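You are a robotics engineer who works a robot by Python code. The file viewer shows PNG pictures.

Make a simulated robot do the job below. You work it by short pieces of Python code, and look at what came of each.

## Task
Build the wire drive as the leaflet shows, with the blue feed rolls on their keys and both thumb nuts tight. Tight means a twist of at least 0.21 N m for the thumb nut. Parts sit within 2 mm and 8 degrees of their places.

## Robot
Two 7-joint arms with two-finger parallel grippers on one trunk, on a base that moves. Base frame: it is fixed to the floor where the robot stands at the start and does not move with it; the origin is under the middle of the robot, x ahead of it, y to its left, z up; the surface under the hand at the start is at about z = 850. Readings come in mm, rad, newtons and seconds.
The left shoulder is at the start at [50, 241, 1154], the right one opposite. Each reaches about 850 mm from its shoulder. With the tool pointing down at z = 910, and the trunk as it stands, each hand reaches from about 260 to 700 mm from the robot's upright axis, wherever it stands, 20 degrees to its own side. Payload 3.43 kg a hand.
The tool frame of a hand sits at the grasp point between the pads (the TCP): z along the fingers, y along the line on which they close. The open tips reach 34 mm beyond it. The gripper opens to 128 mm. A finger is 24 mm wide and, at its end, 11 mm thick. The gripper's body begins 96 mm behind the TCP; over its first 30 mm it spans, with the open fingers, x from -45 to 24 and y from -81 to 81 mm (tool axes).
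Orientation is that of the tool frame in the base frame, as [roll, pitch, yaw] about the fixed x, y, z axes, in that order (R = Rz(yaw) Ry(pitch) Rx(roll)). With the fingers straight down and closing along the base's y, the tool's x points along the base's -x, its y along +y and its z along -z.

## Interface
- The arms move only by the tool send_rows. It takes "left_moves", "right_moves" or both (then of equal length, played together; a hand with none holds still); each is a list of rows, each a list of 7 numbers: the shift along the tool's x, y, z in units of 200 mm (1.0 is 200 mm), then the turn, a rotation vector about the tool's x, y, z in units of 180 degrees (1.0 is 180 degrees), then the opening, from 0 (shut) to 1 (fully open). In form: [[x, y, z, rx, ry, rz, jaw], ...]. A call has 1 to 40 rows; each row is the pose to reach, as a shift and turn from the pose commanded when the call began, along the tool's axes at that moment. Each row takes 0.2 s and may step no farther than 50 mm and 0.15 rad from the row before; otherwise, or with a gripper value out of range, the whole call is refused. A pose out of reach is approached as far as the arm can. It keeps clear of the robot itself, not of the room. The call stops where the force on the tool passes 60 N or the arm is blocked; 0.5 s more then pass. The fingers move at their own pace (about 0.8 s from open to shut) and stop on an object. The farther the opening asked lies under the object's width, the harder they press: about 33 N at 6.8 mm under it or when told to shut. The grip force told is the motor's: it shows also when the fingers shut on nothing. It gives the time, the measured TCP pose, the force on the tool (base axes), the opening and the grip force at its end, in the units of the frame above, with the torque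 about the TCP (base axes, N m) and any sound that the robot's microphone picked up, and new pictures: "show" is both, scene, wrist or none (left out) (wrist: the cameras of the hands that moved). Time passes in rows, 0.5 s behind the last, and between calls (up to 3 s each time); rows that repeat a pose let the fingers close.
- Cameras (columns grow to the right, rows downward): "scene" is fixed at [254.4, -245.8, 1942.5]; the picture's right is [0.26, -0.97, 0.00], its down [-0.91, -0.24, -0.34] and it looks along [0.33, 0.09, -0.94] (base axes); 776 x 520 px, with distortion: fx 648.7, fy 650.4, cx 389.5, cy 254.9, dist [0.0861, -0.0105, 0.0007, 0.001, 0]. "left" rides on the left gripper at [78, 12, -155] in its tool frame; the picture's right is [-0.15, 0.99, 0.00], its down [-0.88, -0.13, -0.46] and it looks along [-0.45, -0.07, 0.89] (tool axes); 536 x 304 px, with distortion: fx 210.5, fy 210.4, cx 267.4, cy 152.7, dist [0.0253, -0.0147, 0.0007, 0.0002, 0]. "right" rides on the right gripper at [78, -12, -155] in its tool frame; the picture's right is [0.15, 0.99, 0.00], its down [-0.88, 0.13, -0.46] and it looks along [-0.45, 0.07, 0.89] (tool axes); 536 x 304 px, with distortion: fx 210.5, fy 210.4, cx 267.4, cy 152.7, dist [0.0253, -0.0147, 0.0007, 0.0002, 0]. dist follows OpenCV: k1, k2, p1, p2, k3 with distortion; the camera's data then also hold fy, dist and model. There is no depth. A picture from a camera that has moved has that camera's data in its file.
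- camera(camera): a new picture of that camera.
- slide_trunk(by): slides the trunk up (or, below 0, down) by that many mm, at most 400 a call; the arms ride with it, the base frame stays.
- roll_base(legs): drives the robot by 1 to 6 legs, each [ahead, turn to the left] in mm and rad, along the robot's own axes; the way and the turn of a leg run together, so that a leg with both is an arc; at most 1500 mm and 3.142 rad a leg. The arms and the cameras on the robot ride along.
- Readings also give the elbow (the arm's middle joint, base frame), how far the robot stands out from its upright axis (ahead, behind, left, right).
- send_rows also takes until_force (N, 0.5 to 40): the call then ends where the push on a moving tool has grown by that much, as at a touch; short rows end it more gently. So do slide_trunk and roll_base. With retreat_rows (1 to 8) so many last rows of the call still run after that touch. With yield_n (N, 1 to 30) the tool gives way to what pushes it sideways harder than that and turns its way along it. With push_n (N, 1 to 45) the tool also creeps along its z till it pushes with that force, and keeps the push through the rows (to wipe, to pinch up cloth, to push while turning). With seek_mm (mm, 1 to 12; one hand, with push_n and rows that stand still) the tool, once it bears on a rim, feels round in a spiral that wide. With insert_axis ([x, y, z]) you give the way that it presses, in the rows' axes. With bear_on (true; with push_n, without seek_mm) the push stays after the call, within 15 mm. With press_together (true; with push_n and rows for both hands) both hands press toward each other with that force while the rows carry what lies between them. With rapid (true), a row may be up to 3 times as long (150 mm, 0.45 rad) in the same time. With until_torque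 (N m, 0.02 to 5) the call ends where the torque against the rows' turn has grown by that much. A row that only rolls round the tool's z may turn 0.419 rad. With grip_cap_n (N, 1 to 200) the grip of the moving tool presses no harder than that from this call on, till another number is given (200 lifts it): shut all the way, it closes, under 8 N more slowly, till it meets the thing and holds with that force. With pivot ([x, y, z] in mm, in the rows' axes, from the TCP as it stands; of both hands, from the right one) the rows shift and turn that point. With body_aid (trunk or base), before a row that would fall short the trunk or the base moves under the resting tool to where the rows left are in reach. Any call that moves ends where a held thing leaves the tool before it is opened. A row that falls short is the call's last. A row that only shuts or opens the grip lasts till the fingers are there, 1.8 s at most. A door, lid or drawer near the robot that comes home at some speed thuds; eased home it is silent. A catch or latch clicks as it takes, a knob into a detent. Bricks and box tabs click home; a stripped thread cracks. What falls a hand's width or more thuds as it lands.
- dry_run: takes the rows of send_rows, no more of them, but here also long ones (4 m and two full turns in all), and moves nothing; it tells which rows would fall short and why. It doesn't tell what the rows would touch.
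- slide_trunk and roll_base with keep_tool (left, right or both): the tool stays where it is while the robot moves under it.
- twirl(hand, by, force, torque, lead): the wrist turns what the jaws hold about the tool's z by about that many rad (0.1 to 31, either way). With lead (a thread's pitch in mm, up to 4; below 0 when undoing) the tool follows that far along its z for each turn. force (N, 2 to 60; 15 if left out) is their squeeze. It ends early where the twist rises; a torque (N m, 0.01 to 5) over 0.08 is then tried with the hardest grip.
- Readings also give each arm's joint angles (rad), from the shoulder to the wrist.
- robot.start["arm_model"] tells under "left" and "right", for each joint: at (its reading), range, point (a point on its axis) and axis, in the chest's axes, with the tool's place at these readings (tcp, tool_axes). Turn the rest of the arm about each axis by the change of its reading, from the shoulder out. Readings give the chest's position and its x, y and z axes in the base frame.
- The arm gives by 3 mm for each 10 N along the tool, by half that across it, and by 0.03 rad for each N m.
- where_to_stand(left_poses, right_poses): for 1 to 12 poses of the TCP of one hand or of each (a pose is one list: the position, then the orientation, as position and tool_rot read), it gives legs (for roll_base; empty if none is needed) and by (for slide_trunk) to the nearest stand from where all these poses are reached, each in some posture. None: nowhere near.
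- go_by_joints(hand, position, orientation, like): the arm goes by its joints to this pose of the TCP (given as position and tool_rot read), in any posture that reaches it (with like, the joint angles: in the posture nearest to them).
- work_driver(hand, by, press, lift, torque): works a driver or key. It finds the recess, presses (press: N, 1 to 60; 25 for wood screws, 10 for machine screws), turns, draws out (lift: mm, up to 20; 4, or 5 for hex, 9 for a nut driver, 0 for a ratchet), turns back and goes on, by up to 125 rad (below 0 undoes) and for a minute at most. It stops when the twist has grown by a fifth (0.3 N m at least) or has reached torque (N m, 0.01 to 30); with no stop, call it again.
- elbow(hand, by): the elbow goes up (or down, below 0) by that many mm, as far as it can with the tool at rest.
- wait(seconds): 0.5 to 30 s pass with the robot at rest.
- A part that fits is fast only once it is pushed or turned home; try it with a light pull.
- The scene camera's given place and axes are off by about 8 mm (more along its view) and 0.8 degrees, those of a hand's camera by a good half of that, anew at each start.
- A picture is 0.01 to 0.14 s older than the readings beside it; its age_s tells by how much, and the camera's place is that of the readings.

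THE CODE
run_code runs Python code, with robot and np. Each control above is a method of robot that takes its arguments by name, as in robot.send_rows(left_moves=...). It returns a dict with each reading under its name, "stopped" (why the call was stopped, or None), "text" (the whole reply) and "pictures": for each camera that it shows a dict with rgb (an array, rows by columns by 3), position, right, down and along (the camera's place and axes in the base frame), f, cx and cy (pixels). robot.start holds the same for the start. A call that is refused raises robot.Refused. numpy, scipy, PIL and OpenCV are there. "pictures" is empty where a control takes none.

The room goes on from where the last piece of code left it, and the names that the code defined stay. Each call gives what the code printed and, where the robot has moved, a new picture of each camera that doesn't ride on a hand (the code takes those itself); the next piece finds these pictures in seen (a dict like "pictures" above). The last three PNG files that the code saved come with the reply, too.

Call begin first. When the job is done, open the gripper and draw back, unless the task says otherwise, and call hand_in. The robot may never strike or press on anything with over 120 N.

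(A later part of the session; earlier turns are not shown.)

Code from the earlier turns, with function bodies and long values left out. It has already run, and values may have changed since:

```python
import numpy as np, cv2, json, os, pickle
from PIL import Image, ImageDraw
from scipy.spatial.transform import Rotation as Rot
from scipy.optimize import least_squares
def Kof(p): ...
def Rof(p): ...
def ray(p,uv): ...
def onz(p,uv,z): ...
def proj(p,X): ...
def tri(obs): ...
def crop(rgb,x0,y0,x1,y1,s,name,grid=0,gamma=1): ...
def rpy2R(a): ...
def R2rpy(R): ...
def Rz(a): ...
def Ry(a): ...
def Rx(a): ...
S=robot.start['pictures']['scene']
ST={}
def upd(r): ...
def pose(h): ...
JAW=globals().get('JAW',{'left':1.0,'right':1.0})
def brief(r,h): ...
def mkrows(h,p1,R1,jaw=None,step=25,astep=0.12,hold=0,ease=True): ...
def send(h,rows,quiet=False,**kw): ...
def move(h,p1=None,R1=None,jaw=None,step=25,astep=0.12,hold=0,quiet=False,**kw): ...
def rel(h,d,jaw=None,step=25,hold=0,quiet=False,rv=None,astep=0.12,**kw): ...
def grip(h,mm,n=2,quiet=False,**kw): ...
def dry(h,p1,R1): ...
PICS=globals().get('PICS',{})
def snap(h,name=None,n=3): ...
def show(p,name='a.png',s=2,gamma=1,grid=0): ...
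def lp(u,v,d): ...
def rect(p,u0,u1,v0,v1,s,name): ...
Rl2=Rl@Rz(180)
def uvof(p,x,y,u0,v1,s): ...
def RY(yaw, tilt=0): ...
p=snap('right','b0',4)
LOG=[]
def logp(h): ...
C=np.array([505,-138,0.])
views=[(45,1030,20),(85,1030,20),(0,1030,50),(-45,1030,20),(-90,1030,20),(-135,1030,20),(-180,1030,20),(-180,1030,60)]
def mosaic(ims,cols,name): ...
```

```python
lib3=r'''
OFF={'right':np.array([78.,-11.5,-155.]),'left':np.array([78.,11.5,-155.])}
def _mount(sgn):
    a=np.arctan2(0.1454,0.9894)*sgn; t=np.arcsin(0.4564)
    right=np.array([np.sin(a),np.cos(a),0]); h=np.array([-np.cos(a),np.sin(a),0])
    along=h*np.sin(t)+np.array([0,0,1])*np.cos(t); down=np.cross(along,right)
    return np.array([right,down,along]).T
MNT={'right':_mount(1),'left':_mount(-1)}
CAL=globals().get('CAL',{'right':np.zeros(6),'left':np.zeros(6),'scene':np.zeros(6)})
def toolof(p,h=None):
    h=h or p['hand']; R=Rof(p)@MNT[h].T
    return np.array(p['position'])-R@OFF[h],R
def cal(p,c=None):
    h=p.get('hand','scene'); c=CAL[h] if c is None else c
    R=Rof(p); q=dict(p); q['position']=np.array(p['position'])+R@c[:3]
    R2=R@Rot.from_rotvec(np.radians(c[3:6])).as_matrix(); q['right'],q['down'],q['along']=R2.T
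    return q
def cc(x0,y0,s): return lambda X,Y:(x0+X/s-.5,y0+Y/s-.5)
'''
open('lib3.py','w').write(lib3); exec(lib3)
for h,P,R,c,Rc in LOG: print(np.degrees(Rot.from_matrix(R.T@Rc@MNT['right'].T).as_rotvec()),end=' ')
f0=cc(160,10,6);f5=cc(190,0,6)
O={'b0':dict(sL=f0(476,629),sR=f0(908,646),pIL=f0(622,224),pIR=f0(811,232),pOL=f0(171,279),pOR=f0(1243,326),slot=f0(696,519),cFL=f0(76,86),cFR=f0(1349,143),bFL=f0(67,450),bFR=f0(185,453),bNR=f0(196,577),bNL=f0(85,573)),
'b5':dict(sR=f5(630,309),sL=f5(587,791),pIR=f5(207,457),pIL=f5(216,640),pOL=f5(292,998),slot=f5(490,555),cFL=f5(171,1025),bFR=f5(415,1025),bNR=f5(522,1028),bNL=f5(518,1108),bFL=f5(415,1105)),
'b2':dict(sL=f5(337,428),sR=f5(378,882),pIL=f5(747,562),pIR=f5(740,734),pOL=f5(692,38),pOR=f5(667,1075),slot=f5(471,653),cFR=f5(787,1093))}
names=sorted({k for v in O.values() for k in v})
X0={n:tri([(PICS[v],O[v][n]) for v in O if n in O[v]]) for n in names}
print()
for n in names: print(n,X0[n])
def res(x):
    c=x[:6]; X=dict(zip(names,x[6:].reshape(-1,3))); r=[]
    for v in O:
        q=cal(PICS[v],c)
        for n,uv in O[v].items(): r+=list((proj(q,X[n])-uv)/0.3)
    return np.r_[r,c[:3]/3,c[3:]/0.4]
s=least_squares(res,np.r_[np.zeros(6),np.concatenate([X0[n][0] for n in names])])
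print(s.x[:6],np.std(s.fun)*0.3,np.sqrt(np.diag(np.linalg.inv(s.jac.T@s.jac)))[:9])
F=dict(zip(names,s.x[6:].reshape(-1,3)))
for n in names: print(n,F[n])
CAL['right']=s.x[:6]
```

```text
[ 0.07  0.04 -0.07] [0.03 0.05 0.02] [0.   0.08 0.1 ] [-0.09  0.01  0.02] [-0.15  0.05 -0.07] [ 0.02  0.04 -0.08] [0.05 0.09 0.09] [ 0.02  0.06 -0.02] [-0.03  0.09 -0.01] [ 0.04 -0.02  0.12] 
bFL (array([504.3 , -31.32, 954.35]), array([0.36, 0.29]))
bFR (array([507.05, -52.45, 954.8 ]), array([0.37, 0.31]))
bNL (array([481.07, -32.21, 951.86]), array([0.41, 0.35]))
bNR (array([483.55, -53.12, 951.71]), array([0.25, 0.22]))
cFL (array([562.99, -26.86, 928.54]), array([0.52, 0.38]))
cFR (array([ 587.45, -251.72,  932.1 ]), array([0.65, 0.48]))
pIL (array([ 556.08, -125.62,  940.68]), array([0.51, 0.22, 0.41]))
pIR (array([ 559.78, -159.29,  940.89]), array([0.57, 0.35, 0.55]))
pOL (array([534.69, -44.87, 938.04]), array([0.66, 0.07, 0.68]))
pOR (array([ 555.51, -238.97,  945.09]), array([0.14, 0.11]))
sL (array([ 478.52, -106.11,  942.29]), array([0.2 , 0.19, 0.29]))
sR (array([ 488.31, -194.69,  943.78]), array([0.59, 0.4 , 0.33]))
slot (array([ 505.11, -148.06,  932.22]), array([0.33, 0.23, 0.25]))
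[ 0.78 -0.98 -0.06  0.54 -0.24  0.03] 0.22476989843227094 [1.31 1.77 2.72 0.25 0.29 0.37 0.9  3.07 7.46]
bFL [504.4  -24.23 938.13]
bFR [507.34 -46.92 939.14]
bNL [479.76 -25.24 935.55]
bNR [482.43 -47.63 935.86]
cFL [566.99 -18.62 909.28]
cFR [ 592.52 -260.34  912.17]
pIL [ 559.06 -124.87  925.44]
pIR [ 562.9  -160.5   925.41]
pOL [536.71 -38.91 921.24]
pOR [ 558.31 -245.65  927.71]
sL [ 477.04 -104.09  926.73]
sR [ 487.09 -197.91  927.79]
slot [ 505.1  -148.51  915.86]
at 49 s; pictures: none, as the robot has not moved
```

```python
def go(h,P,R,name=None,**kw):
    r=move(h,P,R,quiet=True,**kw); logp(h)
    p=snap(h,name,3 if name else 1)
    T,Rt=toolof(p)
    print(name,'err',T-np.array(P),np.degrees(Rot.from_matrix(Rt@R.T).as_rotvec()),'F',ST[h+'_ft_force'],'j7',ST[h+'_joint angles'][-1], r['stopped'] or '')
    return p
go('right',[480,-140,1150],RY(0),'c0')
go('right',[600,-140,1040],RY(0),'c1')
go('right',[520,-60,1030],RY(75),'c2')
go('right',[490,-150,1005],RY(10),'c3')
go('right',[500,-260,1020],RY(-85),'c4')
go('right',[420,-220,1030],RY(-125),'c5')
mosaic([Image.fromarray(PICS[f'c{i}']['rgb']) for i in range(6)],3,'a.png')
```

```text
c0 err [-0.66 -1.39  1.31] [ 0.17 -0.04 -0.41] F [0.0, -0.2, 0.2] j7 0.867 
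c1 err [ 0.57  1.12 -1.59] [-0.19 -0.24  0.12] F [0.2, -0.2, 0.2] j7 0.578 
c2 err [ 1.01 -0.61  1.89] [ 0.13 -0.22  0.3 ] F [-0.1, -0.2, -0.7] j7 -0.342 
c3 err [-0.76 -1.13  0.64] [ 0.09 -0.02 -0.22] F [0.0, 0.4, -0.4] j7 0.763 
c4 err [1.77 0.39 0.24] [ 0.05  0.22 -0.16] F [0.5, -0.6, 0.7] j7 2.155 
c5 err [ 0.69 -2.62 -1.28] [-0.11 -0.09 -0.02] F [0.8, 0.5, -0.3] j7 3.012
at 63 s; pictures: scene, a.png
```

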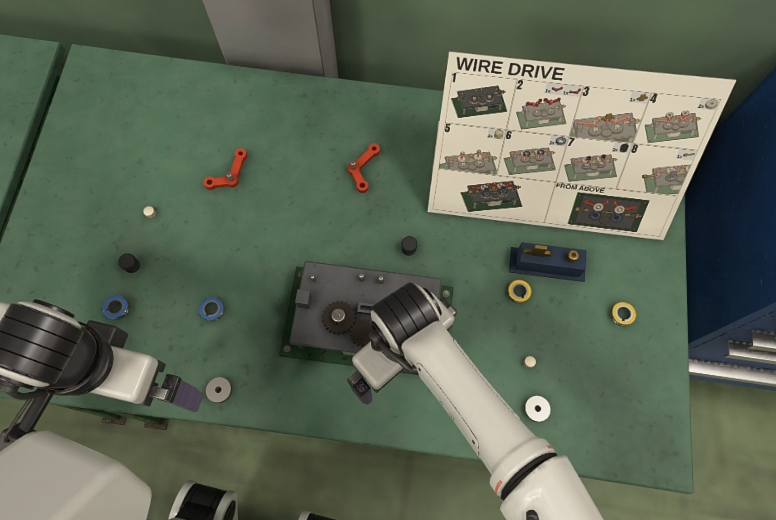

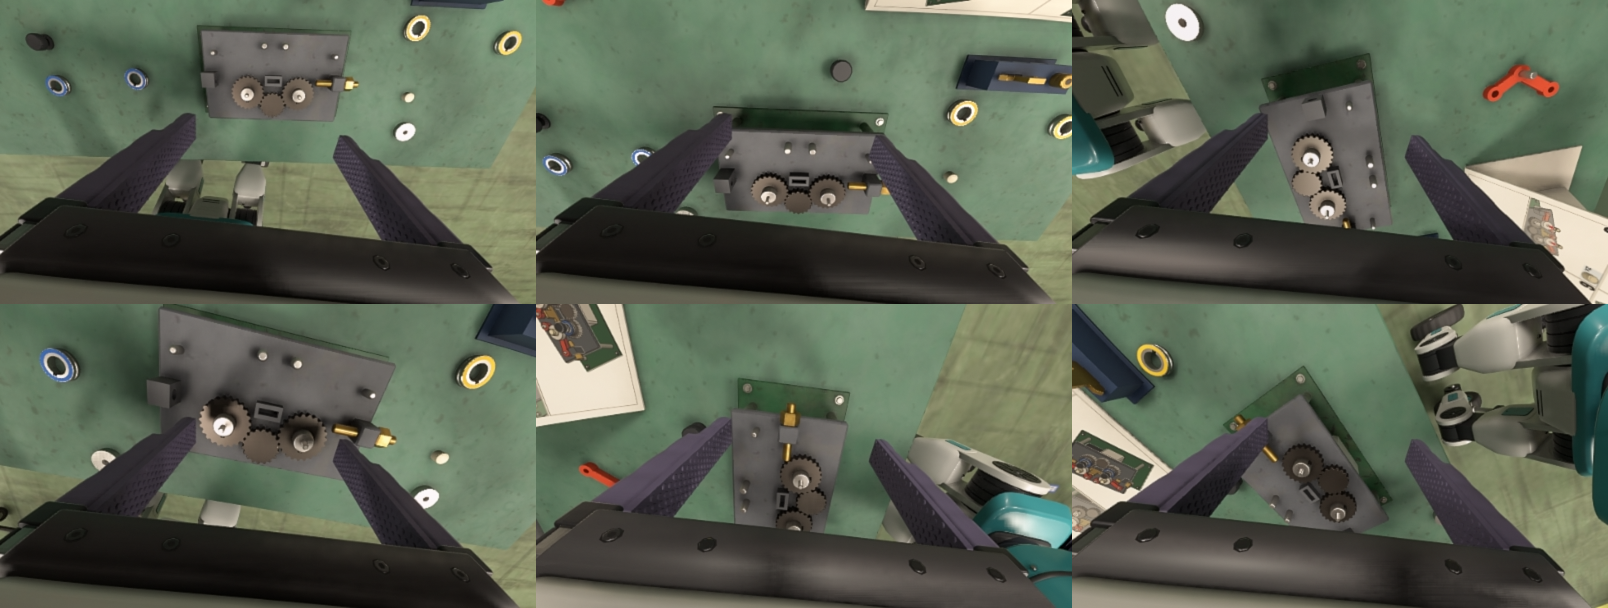

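```python
a=crop(PICS['c1']['rgb'],170,100,360,220,5,None,gamma=0.8)
b=crop(PICS['c2']['rgb'],180,50,330,235,4,None,gamma=0.8)
c=crop(PICS['c4']['rgb'],180,70,330,235,4,None,gamma=0.8)
d=crop(PICS['c5']['rgb'],160,80,330,235,5,None,gamma=0.8)
a.save('a.png'); mosaic([b,c],2,'b.png'); d.save('c.png')
```

```text
at 63 s; pictures: a.png, b.png, c.png
```

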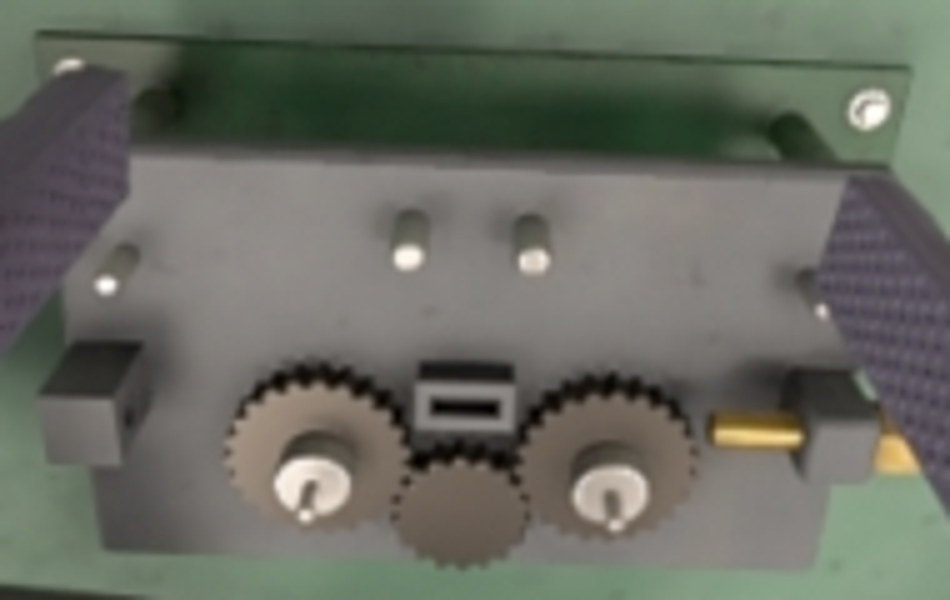

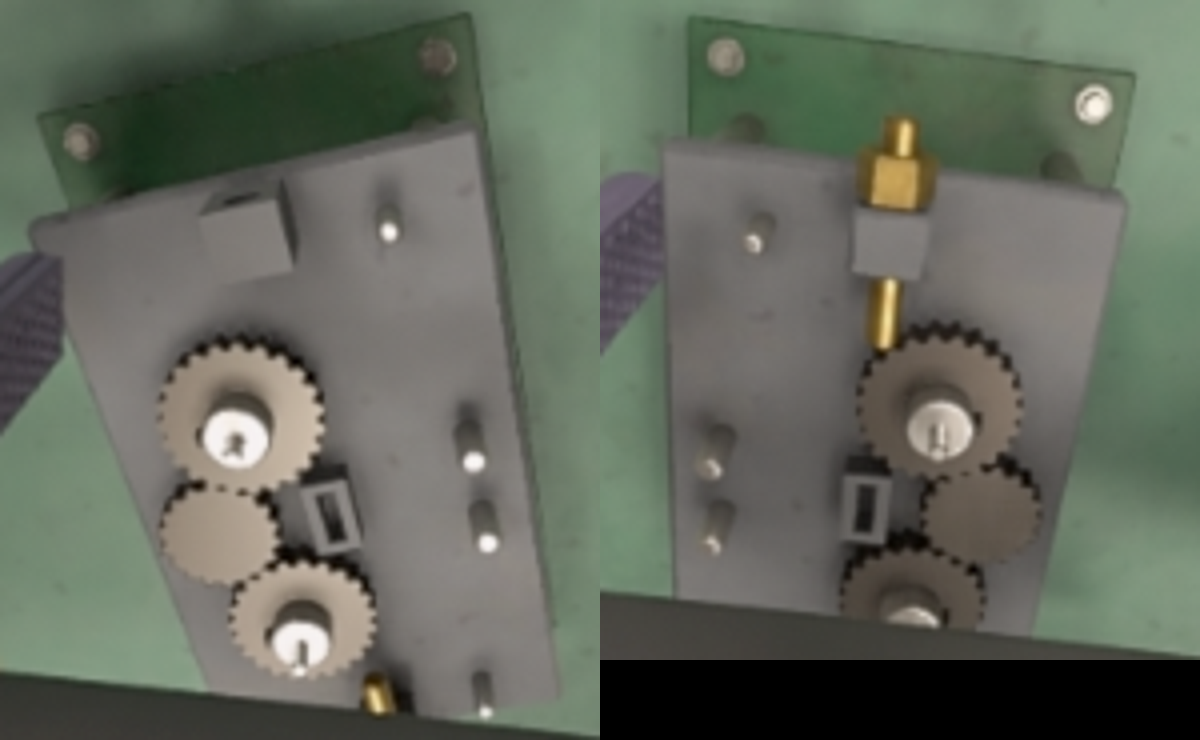

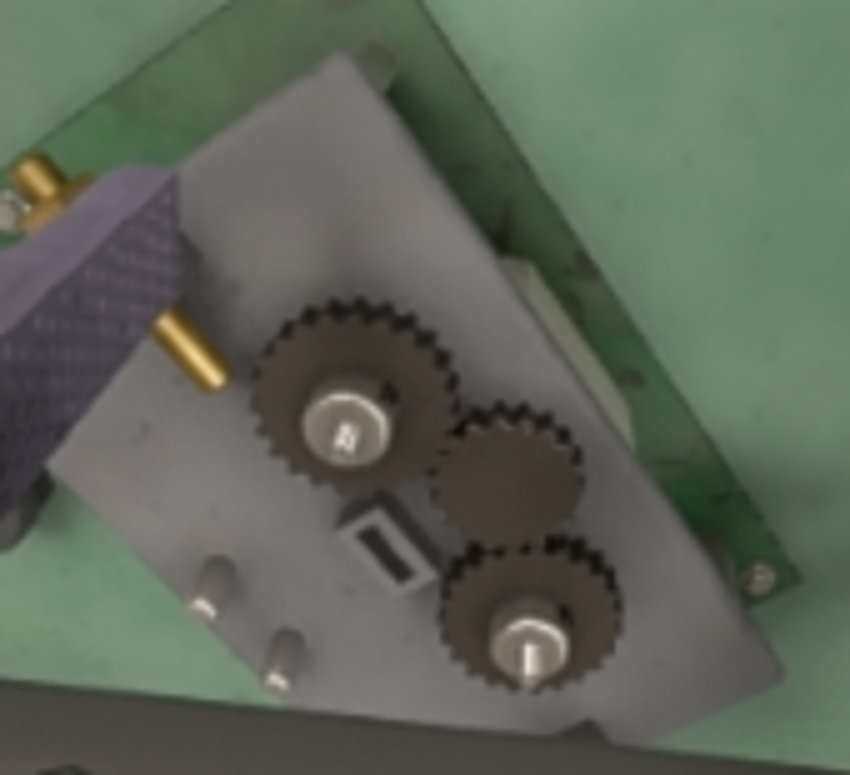

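```python
f=cc(170,100,5); O['c1']=dict(sL=f(312,486),sR=f(611,492),pIL=f(408,256),pIR=f(534,260),pOL=f(106,285),slot=f(465,407),bFL=f(39,399),bFR=f(118,399),bNR=f(121,464),bNL=f(48,462),tL=f(305,516),tR=f(617,525),gFL=f(36,31),gFR=f(912,68))
f=cc(180,50,4); O['c2']=dict(sL=f(236,437),sR=f(301,645),pIL=f(474,460),pIR=f(487,541),pOL=f(388,230),pOR=f(486,711),slot=f(331,517),gFL=f(470,13),gNL=f(37,117),tR=f(299,671))
f=cc(180,70,4); O['c4']=dict(sR=f(341,430),slot=f(266,508),pIR=f(110,466),pIL=f(111,543),pOR=f(154,240),gFR=f(88,17),gNR=f(537,74))
f=cc(160,80,5); O['c5']=dict(sR=f(346,427),sL=f(529,651),slot=f(385,555),pIR=f(203,606),pIL=f(277,681),gNL=f(803,581),tL=f(531,680))
O['b5']['tR']=f5(636,314);O['b5']['tL']=f5(590,818);O['b2']['tL']=f5(331,436)
O['b0']['gFL']=f0(70,43);O['b0']['gFR']=f0(1325,104)
names=[k for k in sorted({k for v in O.values() for k in v}) if sum(k in v for v in O.values())>1]
for v in O: O[v]={k:u for k,u in O[v].items() if k in names}
X0={n:tri([(PICS[v],O[v][n]) for v in O if n in O[v]]) for n in names}
s=least_squares(res,np.r_[np.zeros(6),np.concatenate([X0[n][0] for n in names])],loss='soft_l1')
print(s.x[:6],np.std(s.fun)*0.3,np.sqrt(np.diag(np.linalg.inv(s.jac.T@s.jac)))[:9])
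F=dict(zip(names,s.x[6:].reshape(-1,3)))
for n in names: print(n,F[n],X0[n][0])
CAL['right']=s.x[:6]
for v in O:
    q=cal(PICS[v]); print(v,np.mean([proj(q,F[n])-uv for n,uv in O[v].items()],0),np.std([proj(q,F[n])-uv for n,uv in O[v].items()],0))
```

```text
[-0.05  4.78  0.53  0.47  0.1  -0.37] 0.33289652288789007 [0.49 1.63 2.97 0.14 0.1  0.08 0.34 0.48 3.47]
bFL [503.4  -35.33 964.17] [504.71 -33.6  959.3 ]
bFR [506.13 -55.43 963.97] [507.33 -54.01 959.03]
bNL [481.04 -36.22 961.49] [481.82 -34.2  956.48]
bNR [483.56 -56.23 961.61] [484.21 -54.54 956.48]
cFL [559.68 -29.03 936.68] [562.99 -26.86 928.54]
cFR [ 584.72 -247.78  942.  ] [ 587.45 -251.72  932.1 ]
gFL [569.32   1.65 860.77] [571.2    2.89 856.01]
gFR [ 600.52 -277.08  862.28] [ 601.32 -278.78  858.17]
gNL [410.02 -16.53 861.42] [410.54 -14.47 858.05]
pIL [ 553.76 -125.68  952.46] [ 555.14 -125.6   948.08]
pIR [ 557.4  -157.91  952.37] [ 558.63 -158.38  948.05]
pOL [532.81 -48.62 950.55] [533.93 -46.99 944.79]
pOR [ 554.   -236.98  951.21] [ 554.9  -238.43  947.03]
sL [ 479.95 -107.56  956.49] [ 480.32 -106.73  951.98]
sR [ 489.49 -192.07  956.68] [ 489.39 -192.45  952.55]
slot [ 505.25 -147.22  945.88] [ 505.75 -147.23  941.53]
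tL [ 480.04 -107.54  968.83] [ 480.19 -106.62  964.57]
tR [ 489.84 -192.08  969.73] [ 488.61 -193.29  965.1 ]
b0 [ 0.02 -0.24] [0.26 0.19]
b5 [0.14 0.31] [0.28 0.37]
b2 [-0.29  0.1 ] [0.25 0.31]
c1 [0.09 0.06] [0.21 0.26]
c2 [-0.07  0.07] [0.21 0.16]
c4 [-0.38 -0.47] [0.24 0.41]
c5 [0.31 0.06] [0.23 0.27]
at 63 s; pictures: none, as the robot has not moved
```

```python
p=go('right',[490,-145,1015],RY(-30))
p=go('right',[490,-145,1015],RY(6.4),'d0')
T0,R0=toolof(p); g0=cv2.cvtColor(p['rgb'],cv2.COLOR_RGB2GRAY).astype(np.float32)
def shift(g0,g1,box=(235,85,320,135)):
    x0,y0,x1,y1=box
    w=np.array([[1,0,x0],[0,1,y0]],np.float32)
    cc_,w=cv2.findTransformECC(g0[y0:y1,x0:x1],g1,w,cv2.MOTION_TRANSLATION,(3,100,1e-6),None,1)
    return w[:,2]-[x0,y0]
tot=np.zeros(3)
for d in [(0.5,0,0),(0.5,0,0),(0.5,0,0),(0,0.5,0),(0,0.5,0),(-0.5,0,0),(-0.5,0,0),(0,-1,0),(0,0,0),(0,0,1),(0,0,-1)]:
    r=send('right',[[d[0]/200,d[1]/200,d[2]/200,0,0,0,1.0]],quiet=True); tot+=d
    q=snap('right',None,2); T,R=toolof(q); logp('right')
    g=cv2.cvtColor(q['rgb'],cv2.COLOR_RGB2GRAY).astype(np.float32)
    print(tot,R0.T@(T-T0),np.degrees(Rot.from_matrix(R0.T@R).as_rotvec()),'tcp',R0.T@(pose('right')[0]-T0),'img',shift(g0,g),'pred',proj(q,F['slot'])-proj(p,F['slot']))
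```

```text
None err [ 0.28  2.13 -1.13] [-0.1   0.4   0.26] F [0.5, 0.3, -0.3] j7 1.447 
d0 err [ 0.91 -1.41 -0.65] [ 0.09 -0.16  0.03] F [-0.3, 0.4, -0.2] j7 0.838 
[0.5 0.  0. ] [0.06 0.03 0.01] [ 0.    0.01 -0.09] tcp [ 0.58  0.06 -0.14] img [-0.03  0.01] pred [-0.01  0.07]
[1. 0. 0.] [2.32 0.31 0.15] [-0.08  0.19 -0.  ] tcp [ 1.9  -0.9   0.36] img [-0.06  0.9 ] pred [-0.72  2.24]
[1.5 0.  0. ] [2.21 0.29 0.25] [-0.07  0.19  0.  ] tcp [ 1.9  -0.9   0.46] img [-0.05  0.86] pred [-0.69  2.17]
[1.5 0.5 0. ] [ 2.4   0.83 -0.03] [-0.2   0.15 -0.04] tcp [ 0.64  0.46 -0.14] img [-0.79  0.88] pred [-1.32  2.13]
[1.5 1.  0. ] [ 2.47  0.94 -0.04] [-0.21  0.14 -0.04] tcp [ 0.73  0.57 -0.14] img [-0.9   0.92] pred [-1.45  2.17]
[1. 1. 0.] [ 2.46  1.02 -0.04] [-0.2   0.14 -0.03] tcp [ 0.72  0.67 -0.14] img [-0.9  0.9] pred [-1.51  2.15]
[0.5 1.  0. ] [0.56 0.13 0.15] [0.04 0.03 0.  ] tcp [-0.21  0.87 -0.35] img [-0.93  0.06] pred [-0.16  0.56]
[0.5 0.  0. ] [ 1.31  1.45 -0.21] [-0.1   0.15 -0.06] tcp [-0.47  1.35 -0.15] img [-0.13  0.1 ] pred [-1.63  1.06]
[0.5 0.  0. ] [ 1.29  1.42 -0.22] [-0.09  0.15 -0.06] tcp [-0.46  1.25 -0.15] img [-0.04  0.11] pred [-1.58  1.04]
[0.5 0.  1. ] [ 0.15 -0.3   0.57] [-0.12  0.07  0.  ] tcp [ 0.36 -2.48  1.46] img [-0.01  0.46] pred [0.12 0.38]
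[0.5 0.  0. ] [1.01 0.92 0.77] [-0.01  0.12  0.06] tcp [ 0.53 -1.26  0.16] img [0.01 0.11] pred [-1.01  1.1 ]
at 72 s; pictures: scene
```

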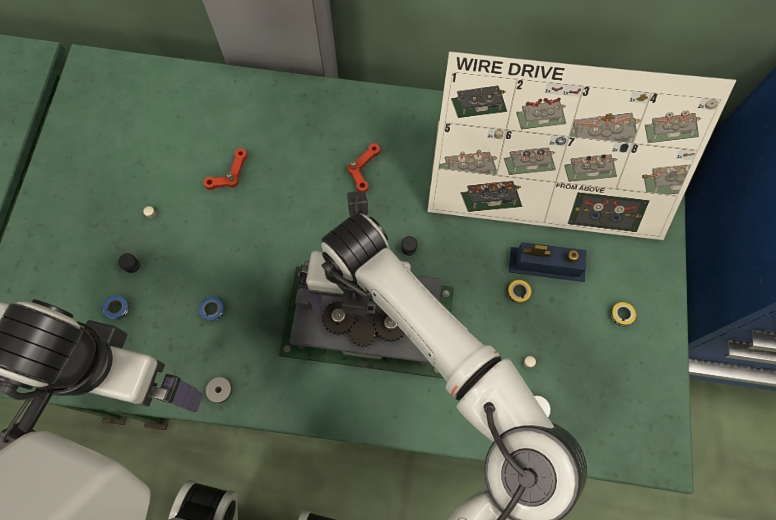

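```python
Lp=robot.start['pictures']['left']
print('wheel',onz(S,(205,482),100),onz(S,(205,482),200),'feet',onz(S,(112,421),0),onz(S,(155,425),0),onz(S,(540,480),0))
print('edge',onz(S,(200,423),855),onz(S,(450,455),855),onz(S,(693,492),855))
for nm,P,h in [('armR',[787,-33,892],'right'),('armL',[704,179,892],'left'),('guide',[700,-395,940],'right')]:
    print(nm,robot.where_to_stand(**{h+'_poses':[P+list(R2rpy(RY(0)))]})['text'])
mosaic([crop(PICS['b5']['rgb'],300,0,536,304,3,None,gamma=0.7),crop(PICS['b2']['rgb'],0,0,236,304,3,None,gamma=0.7)],2,'a.png')
show(PICS['c5'],'b.png',2,gamma=0.7)
```

```text
wheel [163.75 235.06 100.  ] [168.67 208.96 200.  ] feet [247.78 575.56   0.  ] [266.84 453.91   0.  ] [ 403.42 -640.82    0.  ]
edge [281.72  77.84 855.  ] [ 336.46 -323.51  855.  ] [ 384.69 -693.24  855.  ]
armR legs: [[75.0, 0.0], [0.0, 1.047]]
by: -100.0
armL legs: [[75.0, 0.0], [0.0, -0.524]]
by: 0.0
guide legs: [[0.0, -0.785], [106.1, 0.0], [0.0, 1.309]]
by: 0.0
at 72 s; pictures: scene, a.png, b.png
```

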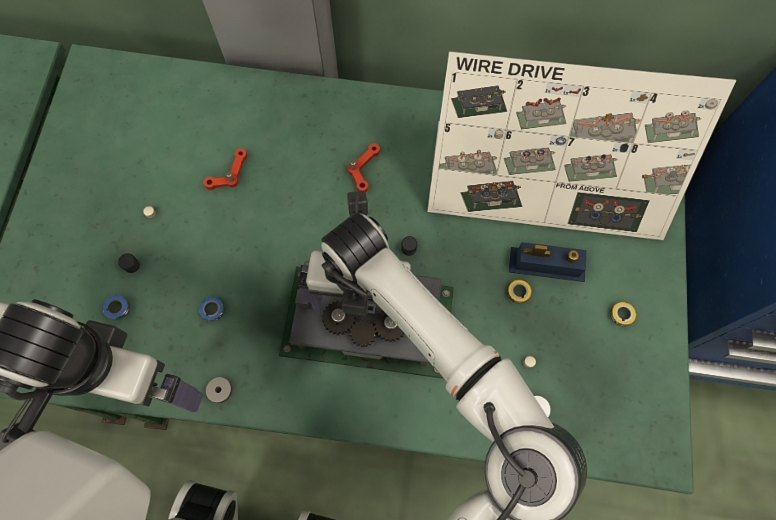

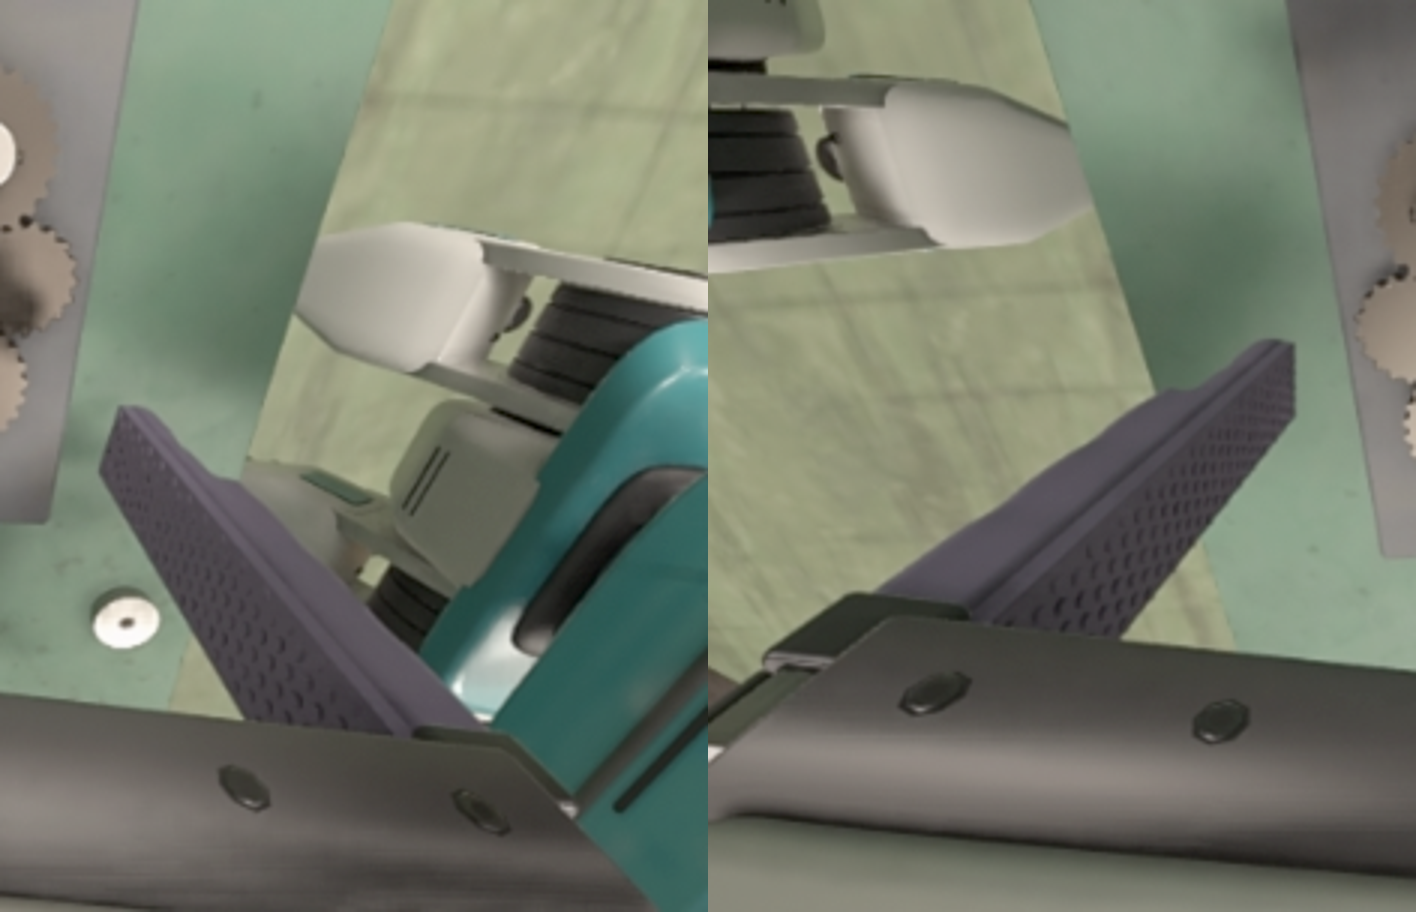

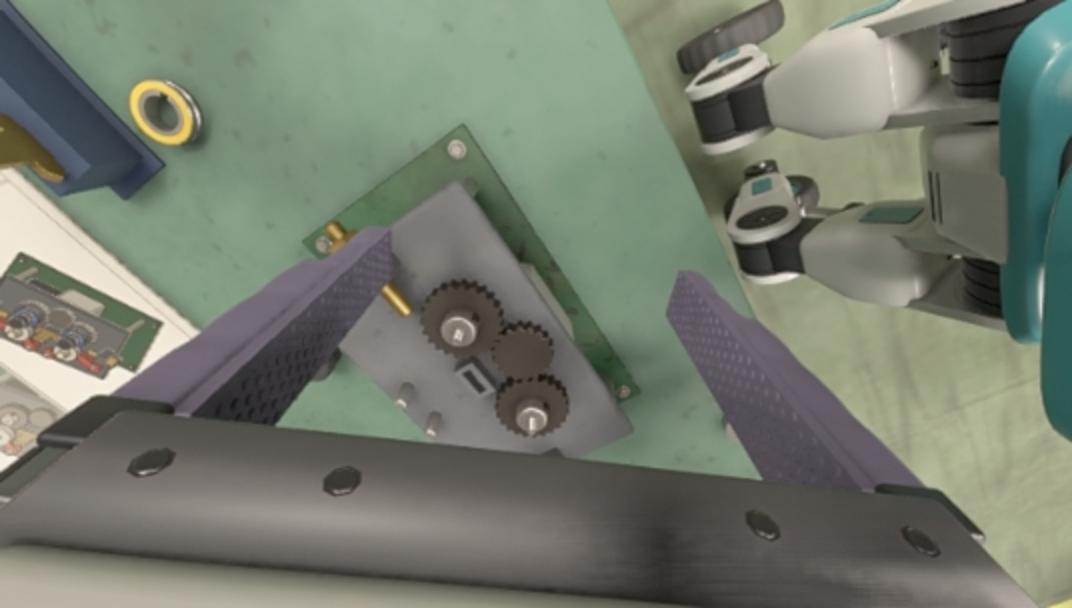

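```python
lib4=r'''
from scipy.ndimage import map_coordinates, gaussian_filter
def circ(c,r,n=24,ax=None,a0=0,a1=360):
    t=np.radians(np.linspace(a0,a1,n,endpoint=(a1-a0)<360)); A=np.eye(3) if ax is None else ax
    return np.array(c)+r*(np.outer(np.cos(t),A[:,0])+np.outer(np.sin(t),A[:,1])), -np.outer(np.sin(t),A[:,0])+np.outer(np.cos(t),A[:,1])
def seg(a,b,n,m=0.15):
    a=np.array(a,float);b=np.array(b,float);t=np.linspace(m,1-m,n)[:,None]
    return a+(b-a)*t,np.tile((b-a)/np.linalg.norm(b-a),(n,1))
def rectc(u0,u1,v0,v1,z,nu,nv,m=0.2):
    return [seg((u0,v0,z),(u1,v0,z),nu,m),seg((u1,v0,z),(u1,v1,z),nv,m),seg((u1,v1,z),(u0,v1,z),nu,m),seg((u0,v1,z),(u0,v0,z),nv,m)]
def gmask(p,extra=2.0):
    # mask of the gripper in a hand picture (True = hidden)
    H,W=p['rgb'].shape[:2]; m=np.zeros((H,W),np.uint8)
    if p.get('hand') is None: return m>0
    h=p['hand']; q=cal(p); T,R=toolof(p); o=p['op']/2
    sg=1 if h=='right' else -1
    pts=np.array([[0,225],[45,196],[490,246],[535,270],[535,303],[0,303]])
    if sg<0: pts[:,0]=535-pts[:,0]
    cv2.fillPoly(m,[pts],1)
    for s in(1,-1):
        X=np.array([[x*w,s*y,z] for z,w,t in[(35,12.5,11.5),(10,13,16),(-80,18,26)] for x in(1,-1) for y in(o-extra,o+t+extra)])
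        cv2.fillConvexPoly(m,cv2.convexHull(proj(q,T+X@R.T).round().astype(np.int32)),1)
    return cv2.dilate(m,np.ones((3,3),np.uint8))>0
def feat(p,kind):
    key='_f'+kind
    if key not in p:
        a=p['rgb'].astype(float)
        if kind=='rgb': f=a
        elif kind=='g': f=((a[...,1]-(a[...,0]+a[...,2])/2)/(a.sum(2)+20)*1500)[...,None]
        elif kind=='r': f=((a[...,0]-a[...,1]))[...,None]
        elif kind=='b': f=((a[...,2]-a[...,0]))[...,None]
        elif kind=='y': f=((a[...,0]-a[...,2]))[...,None]
        elif kind=='l': f=a.mean(2)[...,None]
        p[key]=f
    return p[key]
def findedges(p,q,X,T,w,kind='rgb',thr=6,pol=0,mask=None):
    # returns normals and target points; pol: sign of the change along the outward normal of a ccw (seen from above) curve
    uv=np.atleast_2d(proj(q,X)); t=np.atleast_2d(proj(q,X+T*0.1))-uv; t/=np.linalg.norm(t,axis=1)[:,None]+1e-12
    n=np.c_[-t[:,1],t[:,0]]
    ss=np.arange(-w-0.5,w+0.51,0.25); f=feat(p,kind); H,W=f.shape[:2]
    prof=0
    for k in(-1,0,1):
        P=uv[:,None]+n[:,None]*ss[None,:,None]+t[:,None]*k*0.6
        prof=prof+np.stack([map_coordinates(f[...,c],[P[...,1],P[...,0]],order=1,mode='nearest') for c in range(f.shape[2])],-1)/3
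    g=prof[:,4:]-prof[:,:-4]; s2=ss[2:-2]
    g=np.sqrt((g**2).mean(-1)) if pol==0 else pol*g.mean(-1)
    k=(g*np.exp(-0.5*(s2/(w*1.0))**2)).argmax(1); i=np.arange(len(k))
    # refine: climb to the local maximum, then centroid
    d=np.zeros(len(k)); ok=np.ones(len(k),bool)
    for j in i:
        kk=k[j]
        while 0<kk<len(s2)-1 and max(g[j,kk-1],g[j,kk+1])>g[j,kk]: kk+= 1 if g[j,kk+1]>g[j,kk-1] else -1
        if kk in(0,len(s2)-1) or g[j,kk]<thr: ok[j]=False; continue
        lo=hi=kk
        while lo>0 and g[j,lo-1]>0.6*g[j,kk] and kk-lo<5: lo-=1
        while hi<len(s2)-1 and g[j,hi+1]>0.6*g[j,kk] and hi-kk<5: hi+=1
        ww=np.maximum(g[j,lo:hi+1]-0.6*g[j,kk],1e-6); d[j]=(ww*s2[lo:hi+1]).sum()/ww.sum()
    ok&=(uv[:,0]>2)&(uv[:,0]<W-3)&(uv[:,1]>2)&(uv[:,1]<H-3)
    if mask is None:
        if '_m' not in p: p['_m']=gmask(p)
        mask=p['_m']
    ok&=~mask[np.clip(uv[:,1].round().astype(int),0,H-1),np.clip(uv[:,0].round().astype(int),0,W-1)]
    return n,uv+n*d[:,None],ok
def overlay(p,q,curves,box,s,name=None,gamma=0.8,pts=None,cols=None):
    x0,y0,x1,y1=[int(v) for v in box]; H,W=p['rgb'].shape[:2]; x0=max(x0,0);y0=max(y0,0);x1=min(x1,W);y1=min(y1,H)
    im=crop(p['rgb'],x0,y0,x1,y1,s,None,gamma=gamma); d=ImageDraw.Draw(im)
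    for k,X in enumerate(curves):
        if isinstance(X,tuple): X=X[0]
        uv=(np.atleast_2d(proj(q,X))-[x0,y0]+.5)*s
        for u in uv: d.ellipse([u[0]-1,u[1]-1,u[0]+1,u[1]+1],fill=(0,255,255) if cols is None else cols[k])
    if pts is not None:
        for u in (np.array(pts)-[x0,y0]+.5)*s: d.ellipse([u[0]-1,u[1]-1,u[0]+1,u[1]+1],fill=(255,0,255))
    if name: im.save(name)
    return im
def mosaic(ims,cols,name):
    w=max(i.width for i in ims);h=max(i.height for i in ims)
    M=Image.new('RGB',(w*cols,h*((len(ims)+cols-1)//cols)))
    for k,i in enumerate(ims): M.paste(i,((k%cols)*w,(k//cols)*h))
    M.save(name)
def shifted(q,T,dx):
    # camera q after the tool (at T) is shifted by dx[:3] and turned by dx[3:] deg (base axes)
    dR=Rot.from_rotvec(np.radians(dx[3:6])).as_matrix(); o=dict(q)
    o['position']=T+dx[:3]+dR@(q['position']-T); o['right'],o['down'],o['along']=(dR@Rof(q)).T
    return o
def withtool(p,T,R):
    h=p['hand']; q=dict(p); q['position']=T+R@OFF[h]; q['right'],q['down'],q['along']=(R@MNT[h]).T; return q
def avgpose(p):
    T,R=toolof(p); R2=Rot.from_matrix([R,p['R']]).mean().as_matrix()
    Tc=np.array(p['position'])-R2@OFF[p['hand']]
    return (Tc+p['tcp'])/2,R2
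'''
open('lib4.py','w').write(lib4); exec(lib4)
def UR(m): return Rz(m['yaw']-90)
def U2W(m,X): return np.array(X,float)@UR(m).T+[m['x'],m['y'],0]
m0=dict(x=505.25,y=-147.2,yaw=6.44)
for n in names: print(n,(F[n]-[m0['x'],m0['y'],0])@UR(m0))
M=dict(m0,us=42.5,vs=-20.7,rs=9.7,zs=956.5,a=13.5,b=8,a2=9.5,b2=3.2,zt=945.9,bu0=-111,bu1=-91,bv=11.5,zb=962.5,pu=110.5,pv0=-68,pv1=68,zp=937,zq=931,gu=140,gv0=-80,gv1=80,zg=861.5)
def ucurves(m,cam,skip=()):
    c=(cam-[m['x'],m['y'],0])@UR(m); L=[]
    for s,n in((-1,'sL'),(1,'sR')): L.append((n,circ((s*m['us'],m['vs'],m['zs']),m['rs'],24),'l',-1))
    for k in rectc(-m['a'],m['a'],-m['b'],m['b'],m['zt'],8,4): L.append(('slot',k,'l',-1))
    for k in rectc(-m['a2'],m['a2'],-m['b2'],m['b2'],m['zt'],6,2,0.3): L.append(('slot',k,'l',1))
    for k in rectc(m['bu0'],m['bu1'],-m['bv'],m['bv'],m['zb'],6,6): L.append(('block',k,'rgb',0))
    top=rectc(-m['pu'],m['pu'],m['pv0'],m['pv1'],m['zp'],24,16,0.05);bot=rectc(-m['pu'],m['pu'],m['pv0'],m['pv1'],m['zq'],24,16,0.05)
    vis=[c[1]<m['pv0'],c[0]>m['pu'],c[1]>m['pv1'],c[0]<-m['pu']]
    for k in range(4): L.append(('plate',bot[k] if vis[k] else top[k],'g',1))
    R=UR(m)
    return [(n,U2W(m,X),T@R.T,kind,pol) for n,(X,T),kind,pol in L if n not in skip]
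ims=[]
for v in ['d0','b5','c2','c5']:
    p=PICS[v];q=cal(p); u=proj(q,F['slot'])
    ims.append(overlay(p,q,[c[1] for c in ucurves(M,q['position'])],(u[0]-130,max(0,u[1]-100),u[0]+130,max(0,u[1]-100)+180),3))
mosaic(ims,2,'a.png')
p=PICS['d0']; a=p['rgb'].copy(); a[gmask(p)]//=2; a[gmask(p),0]+=100; Image.fromarray(a).save('b.png')
```

```text
bFL [-111.37   10.71  964.17]
bFR [-91.09  11.17 963.97]
bNL [-113.    -11.61  961.49]
bNR [-92.83 -11.35 961.61]
cFL [-111.32   67.34  936.68]
cFR [108.86  67.69 942.  ]
gFL [-140.73   80.36  860.77]
gFR [139.75  80.1  862.28]
gNL [-140.52  -79.97  861.42]
pIL [-15.94  50.62 952.46]
pIR [ 16.49  50.62 952.37]
pOL [-94.86  38.44 950.55]
pOR [ 94.68  38.37 951.21]
sL [-42.23 -20.69 956.49]
sR [ 42.82 -20.69 956.68]
slot [  0.01  -0.01 945.88]
tL [-42.24 -20.61 968.83]
tR [ 42.87 -20.35 969.73]
at 72 s; pictures: a.png, b.png
```

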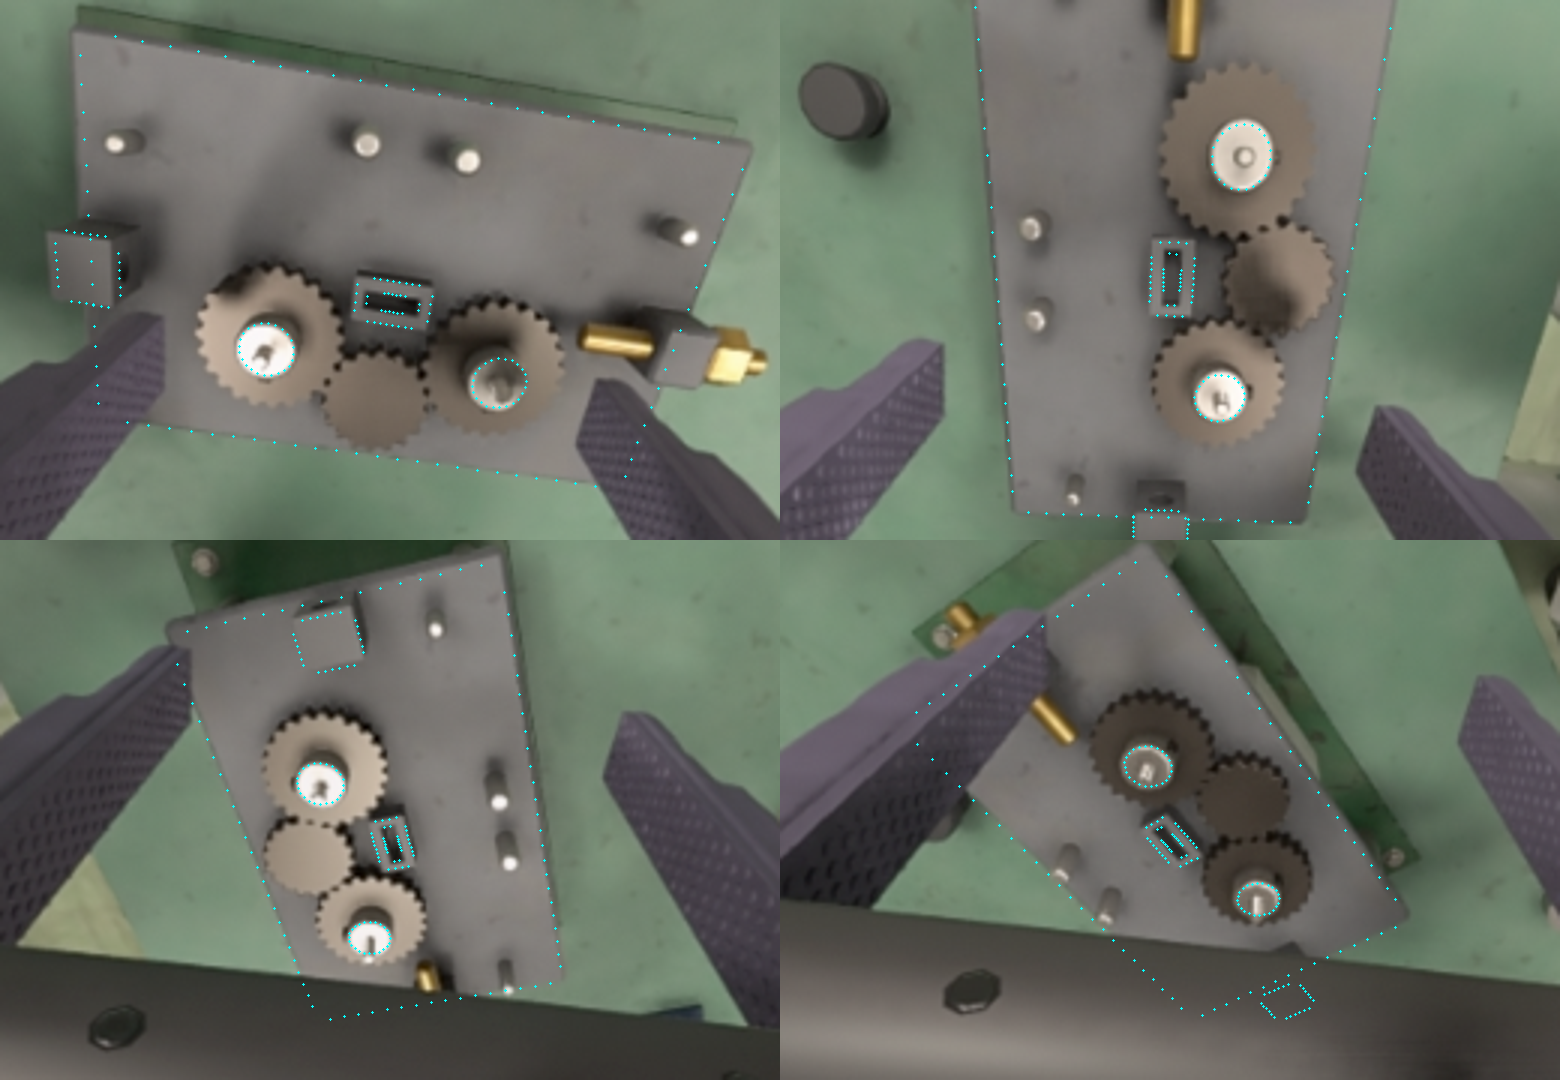

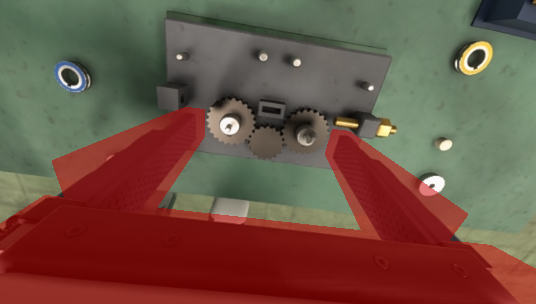

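```python
lib5=r'''
CMD=globals().get('CMD',{}); RES=globals().get('RES',{'left':[],'right':[]})
def meas(h):
    p=dict(robot.camera(camera=h)['pictures'][h]); p['tcp'],p['R']=pose(h); p['hand']=h
    return avgpose(p)
def sync(h):
    CMD[h]=meas(h); RES[h]=[np.zeros(6)]
def resync(h):
    # shift the tracked command by the mean of the logged free-air differences
    d=np.mean(RES[h][-10:],0); P,R=CMD[h]
    CMD[h]=(P+d[:3],Rot.from_rotvec(np.radians(d[3:])).as_matrix()@R); RES[h]=[r-d for r in RES[h]]; return d
def mkrows(h,p1,R1,jaw=None,step=25,astep=0.12,hold=0,pivot=None):
    p0,R0=CMD[h]
    if p1 is None: p1=p0
    if R1 is None: R1=R0
    d=R0.T@(np.array(p1,float)-p0); rv=Rot.from_matrix(R0.T@R1).as_rotvec()
    n=max(1,int(np.ceil(np.linalg.norm(d)/step-1e-6)),int(np.ceil(np.linalg.norm(rv)/astep-1e-6)))
    j=JAW[h] if jaw is None else jaw/128.
    rows=[list(d*i/n/200)+list(rv*i/n/np.pi)+[j] for i in range(1,n+1)]
    rows+= [rows[-1]]*hold
    return [[float(x) for x in r] for r in rows],j
def send(h,rows,quiet=False,**kw):
    r=upd(robot.send_rows(**{h+'_moves':rows},**kw)); JAW[h]=rows[-1][6]
    P,R=CMD[h]; l=np.array(rows[-1]); CMD[h]=(P+R@l[:3]*200,R@Rot.from_rotvec(l[3:6]*np.pi).as_matrix())
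    Pm,Rm=meas(h); d=np.r_[Pm-CMD[h][0],np.degrees(Rot.from_matrix(Rm@CMD[h][1].T).as_rotvec())]
    Fn=np.linalg.norm(r[h+'_ft_force']); note=''
    if r['stopped'] or 'push_n' in kw or 'yield_n' in kw or np.linalg.norm(d[:3])>3.5+0.35*Fn or np.linalg.norm(d[3:])>1.5+0.1*Fn:
        CMD[h]=(Pm,Rm); RES[h]=[np.zeros(6)] if Fn<3 else []; note=' SYNC'
    elif Fn<3 and (np.linalg.norm(l[:3])*200>2 or np.linalg.norm(l[3:6])>0.01): RES[h].append(d)
    r['meas']=(Pm,Rm); r['diff']=d
    if not quiet or note:
        ex=[l for l in r['text'].split('\n') if not l.startswith(('time','left_','right_','trunk travel','robot x','stands out','chest',h+' joints allow'))]
        print(f"t={r['time']} {h[0]} at {Pm} d={d[:3].round(1)} F={r[h+'_ft_force']} M={r[h+'_moment']} op={r[h+'_opening']} gf={r[h+'_gripper_force']} j7={r[h+'_joint angles'][-1]}{note}",' | '.join(ex))
    return r
def rel(h,d,jaw=None,step=25,hold=0,quiet=False,rv=None,astep=0.12,**kw):
    p0,R0=CMD[h]
    R1=R0 if rv is None else Rot.from_rotvec(np.radians(rv)).as_matrix()@R0
    return move(h,p0+np.array(d,float),R1,jaw,step,astep,hold,quiet,**kw)
def dry(h,*poses):
    p0,R0=CMD[h]; rows=[]
    for p1,R1 in poses:
        d=R0.T@(np.array(p1,float)-p0); rv=Rot.from_matrix(R0.T@R1).as_rotvec()
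        rows.append([float(x) for x in list(d/200)+list(rv/np.pi)+[JAW[h]]])
    r=robot.dry_run(**{h+'_moves':rows}); print(r['text'][:400]); return 'every row' in r['text']
def snap(h,name=None,n=3):
    ps=[robot.camera(camera=h)['pictures'][h] for i in range(n)]
    p=dict(ps[-1]); p['rgb']=np.mean([q['rgb'].astype(float) for q in ps],0).round().astype(np.uint8)
    if h!='scene':
        p['tcp'],p['R']=pose(h); p['hand']=h; p['op']=ST[h+'_opening']; p['cmd']=CMD.get(h)
    if name: PICS[name]=p
    return p
def qcmd(p): return cal(withtool(p,*p['cmd']))
def RY(yaw,tilt=0,side=0): return Rz(yaw)@np.diag([1.,-1,-1])@Ry(tilt)@Rx(side)
def go(h,P,R,name=None,**kw):
    r=move(h,P,R,**kw)
    return snap(h,name,3) if name else r
'''
open('lib5.py','w').write(lib5); exec(lib5)
sync('right'); sync('left')
print(RY(0,20)[:,2],RY(0,0,20)[:,2])
# side tilts and fore/aft tilts
tv=[('e0',[500,-147,1040],RY(6,0,30)),('e1',[500,-147,1040],RY(6,0,-30)),('e2',[470,-147,1030],RY(6,30,0)),('e3',[490,-147,1040],RY(6,-20,0)),('e4',[420,-147,1020],RY(6,45,0))]
for n,P,R in tv:
    if dry('right',(P,R)): go('right',P,R,n)
mosaic([Image.fromarray(PICS[n]['rgb']) for n,_,_ in tv if n in PICS],3,'a.png')
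```

```text
[ 0.34  0.   -0.94] [ 0.    0.34 -0.94]
every row is in reach
t=73.7 r at [ 500.62 -147.82 1041.47] d=[ 0.6 -0.8  1.5] F=[-0.6, 0.1, -0.1] M=[0.0, 0.05, 0.02] op=128.0 gf=0.0 j7=0.552 
every row is in reach
t=76.0 r at [ 500.   -146.22 1041.82] d=[0.  0.8 1.8] F=[0.8, 0.5, 0.3] M=[-0.03, -0.02, -0.04] op=128.0 gf=0.0 j7=0.918 
every row is in reach
t=77.8 r at [ 469.73 -145.79 1030.44] d=[-0.3  1.2  0.4] F=[1.0, -0.1, 0.5] M=[-0.01, 0.02, -0.03] op=128.0 gf=0.0 j7=1.349 
every row is in reach
t=79.9 r at [ 489.98 -147.05 1039.94] d=[-0.  -0.1 -0.1] F=[0.5, -0.2, 0.0] M=[-0.01, -0.02, 0.01] op=128.0 gf=0.1 j7=0.618 
every row is in reach
t=82.3 r at [ 422.46 -146.07 1021.55] d=[2.5 0.9 1.6] F=[0.4, -0.6, 0.5] M=[0.04, -0.01, -0.04] op=128.0 gf=0.1 j7=1.785 SYNC
at 82 s; pictures: scene, a.png
```

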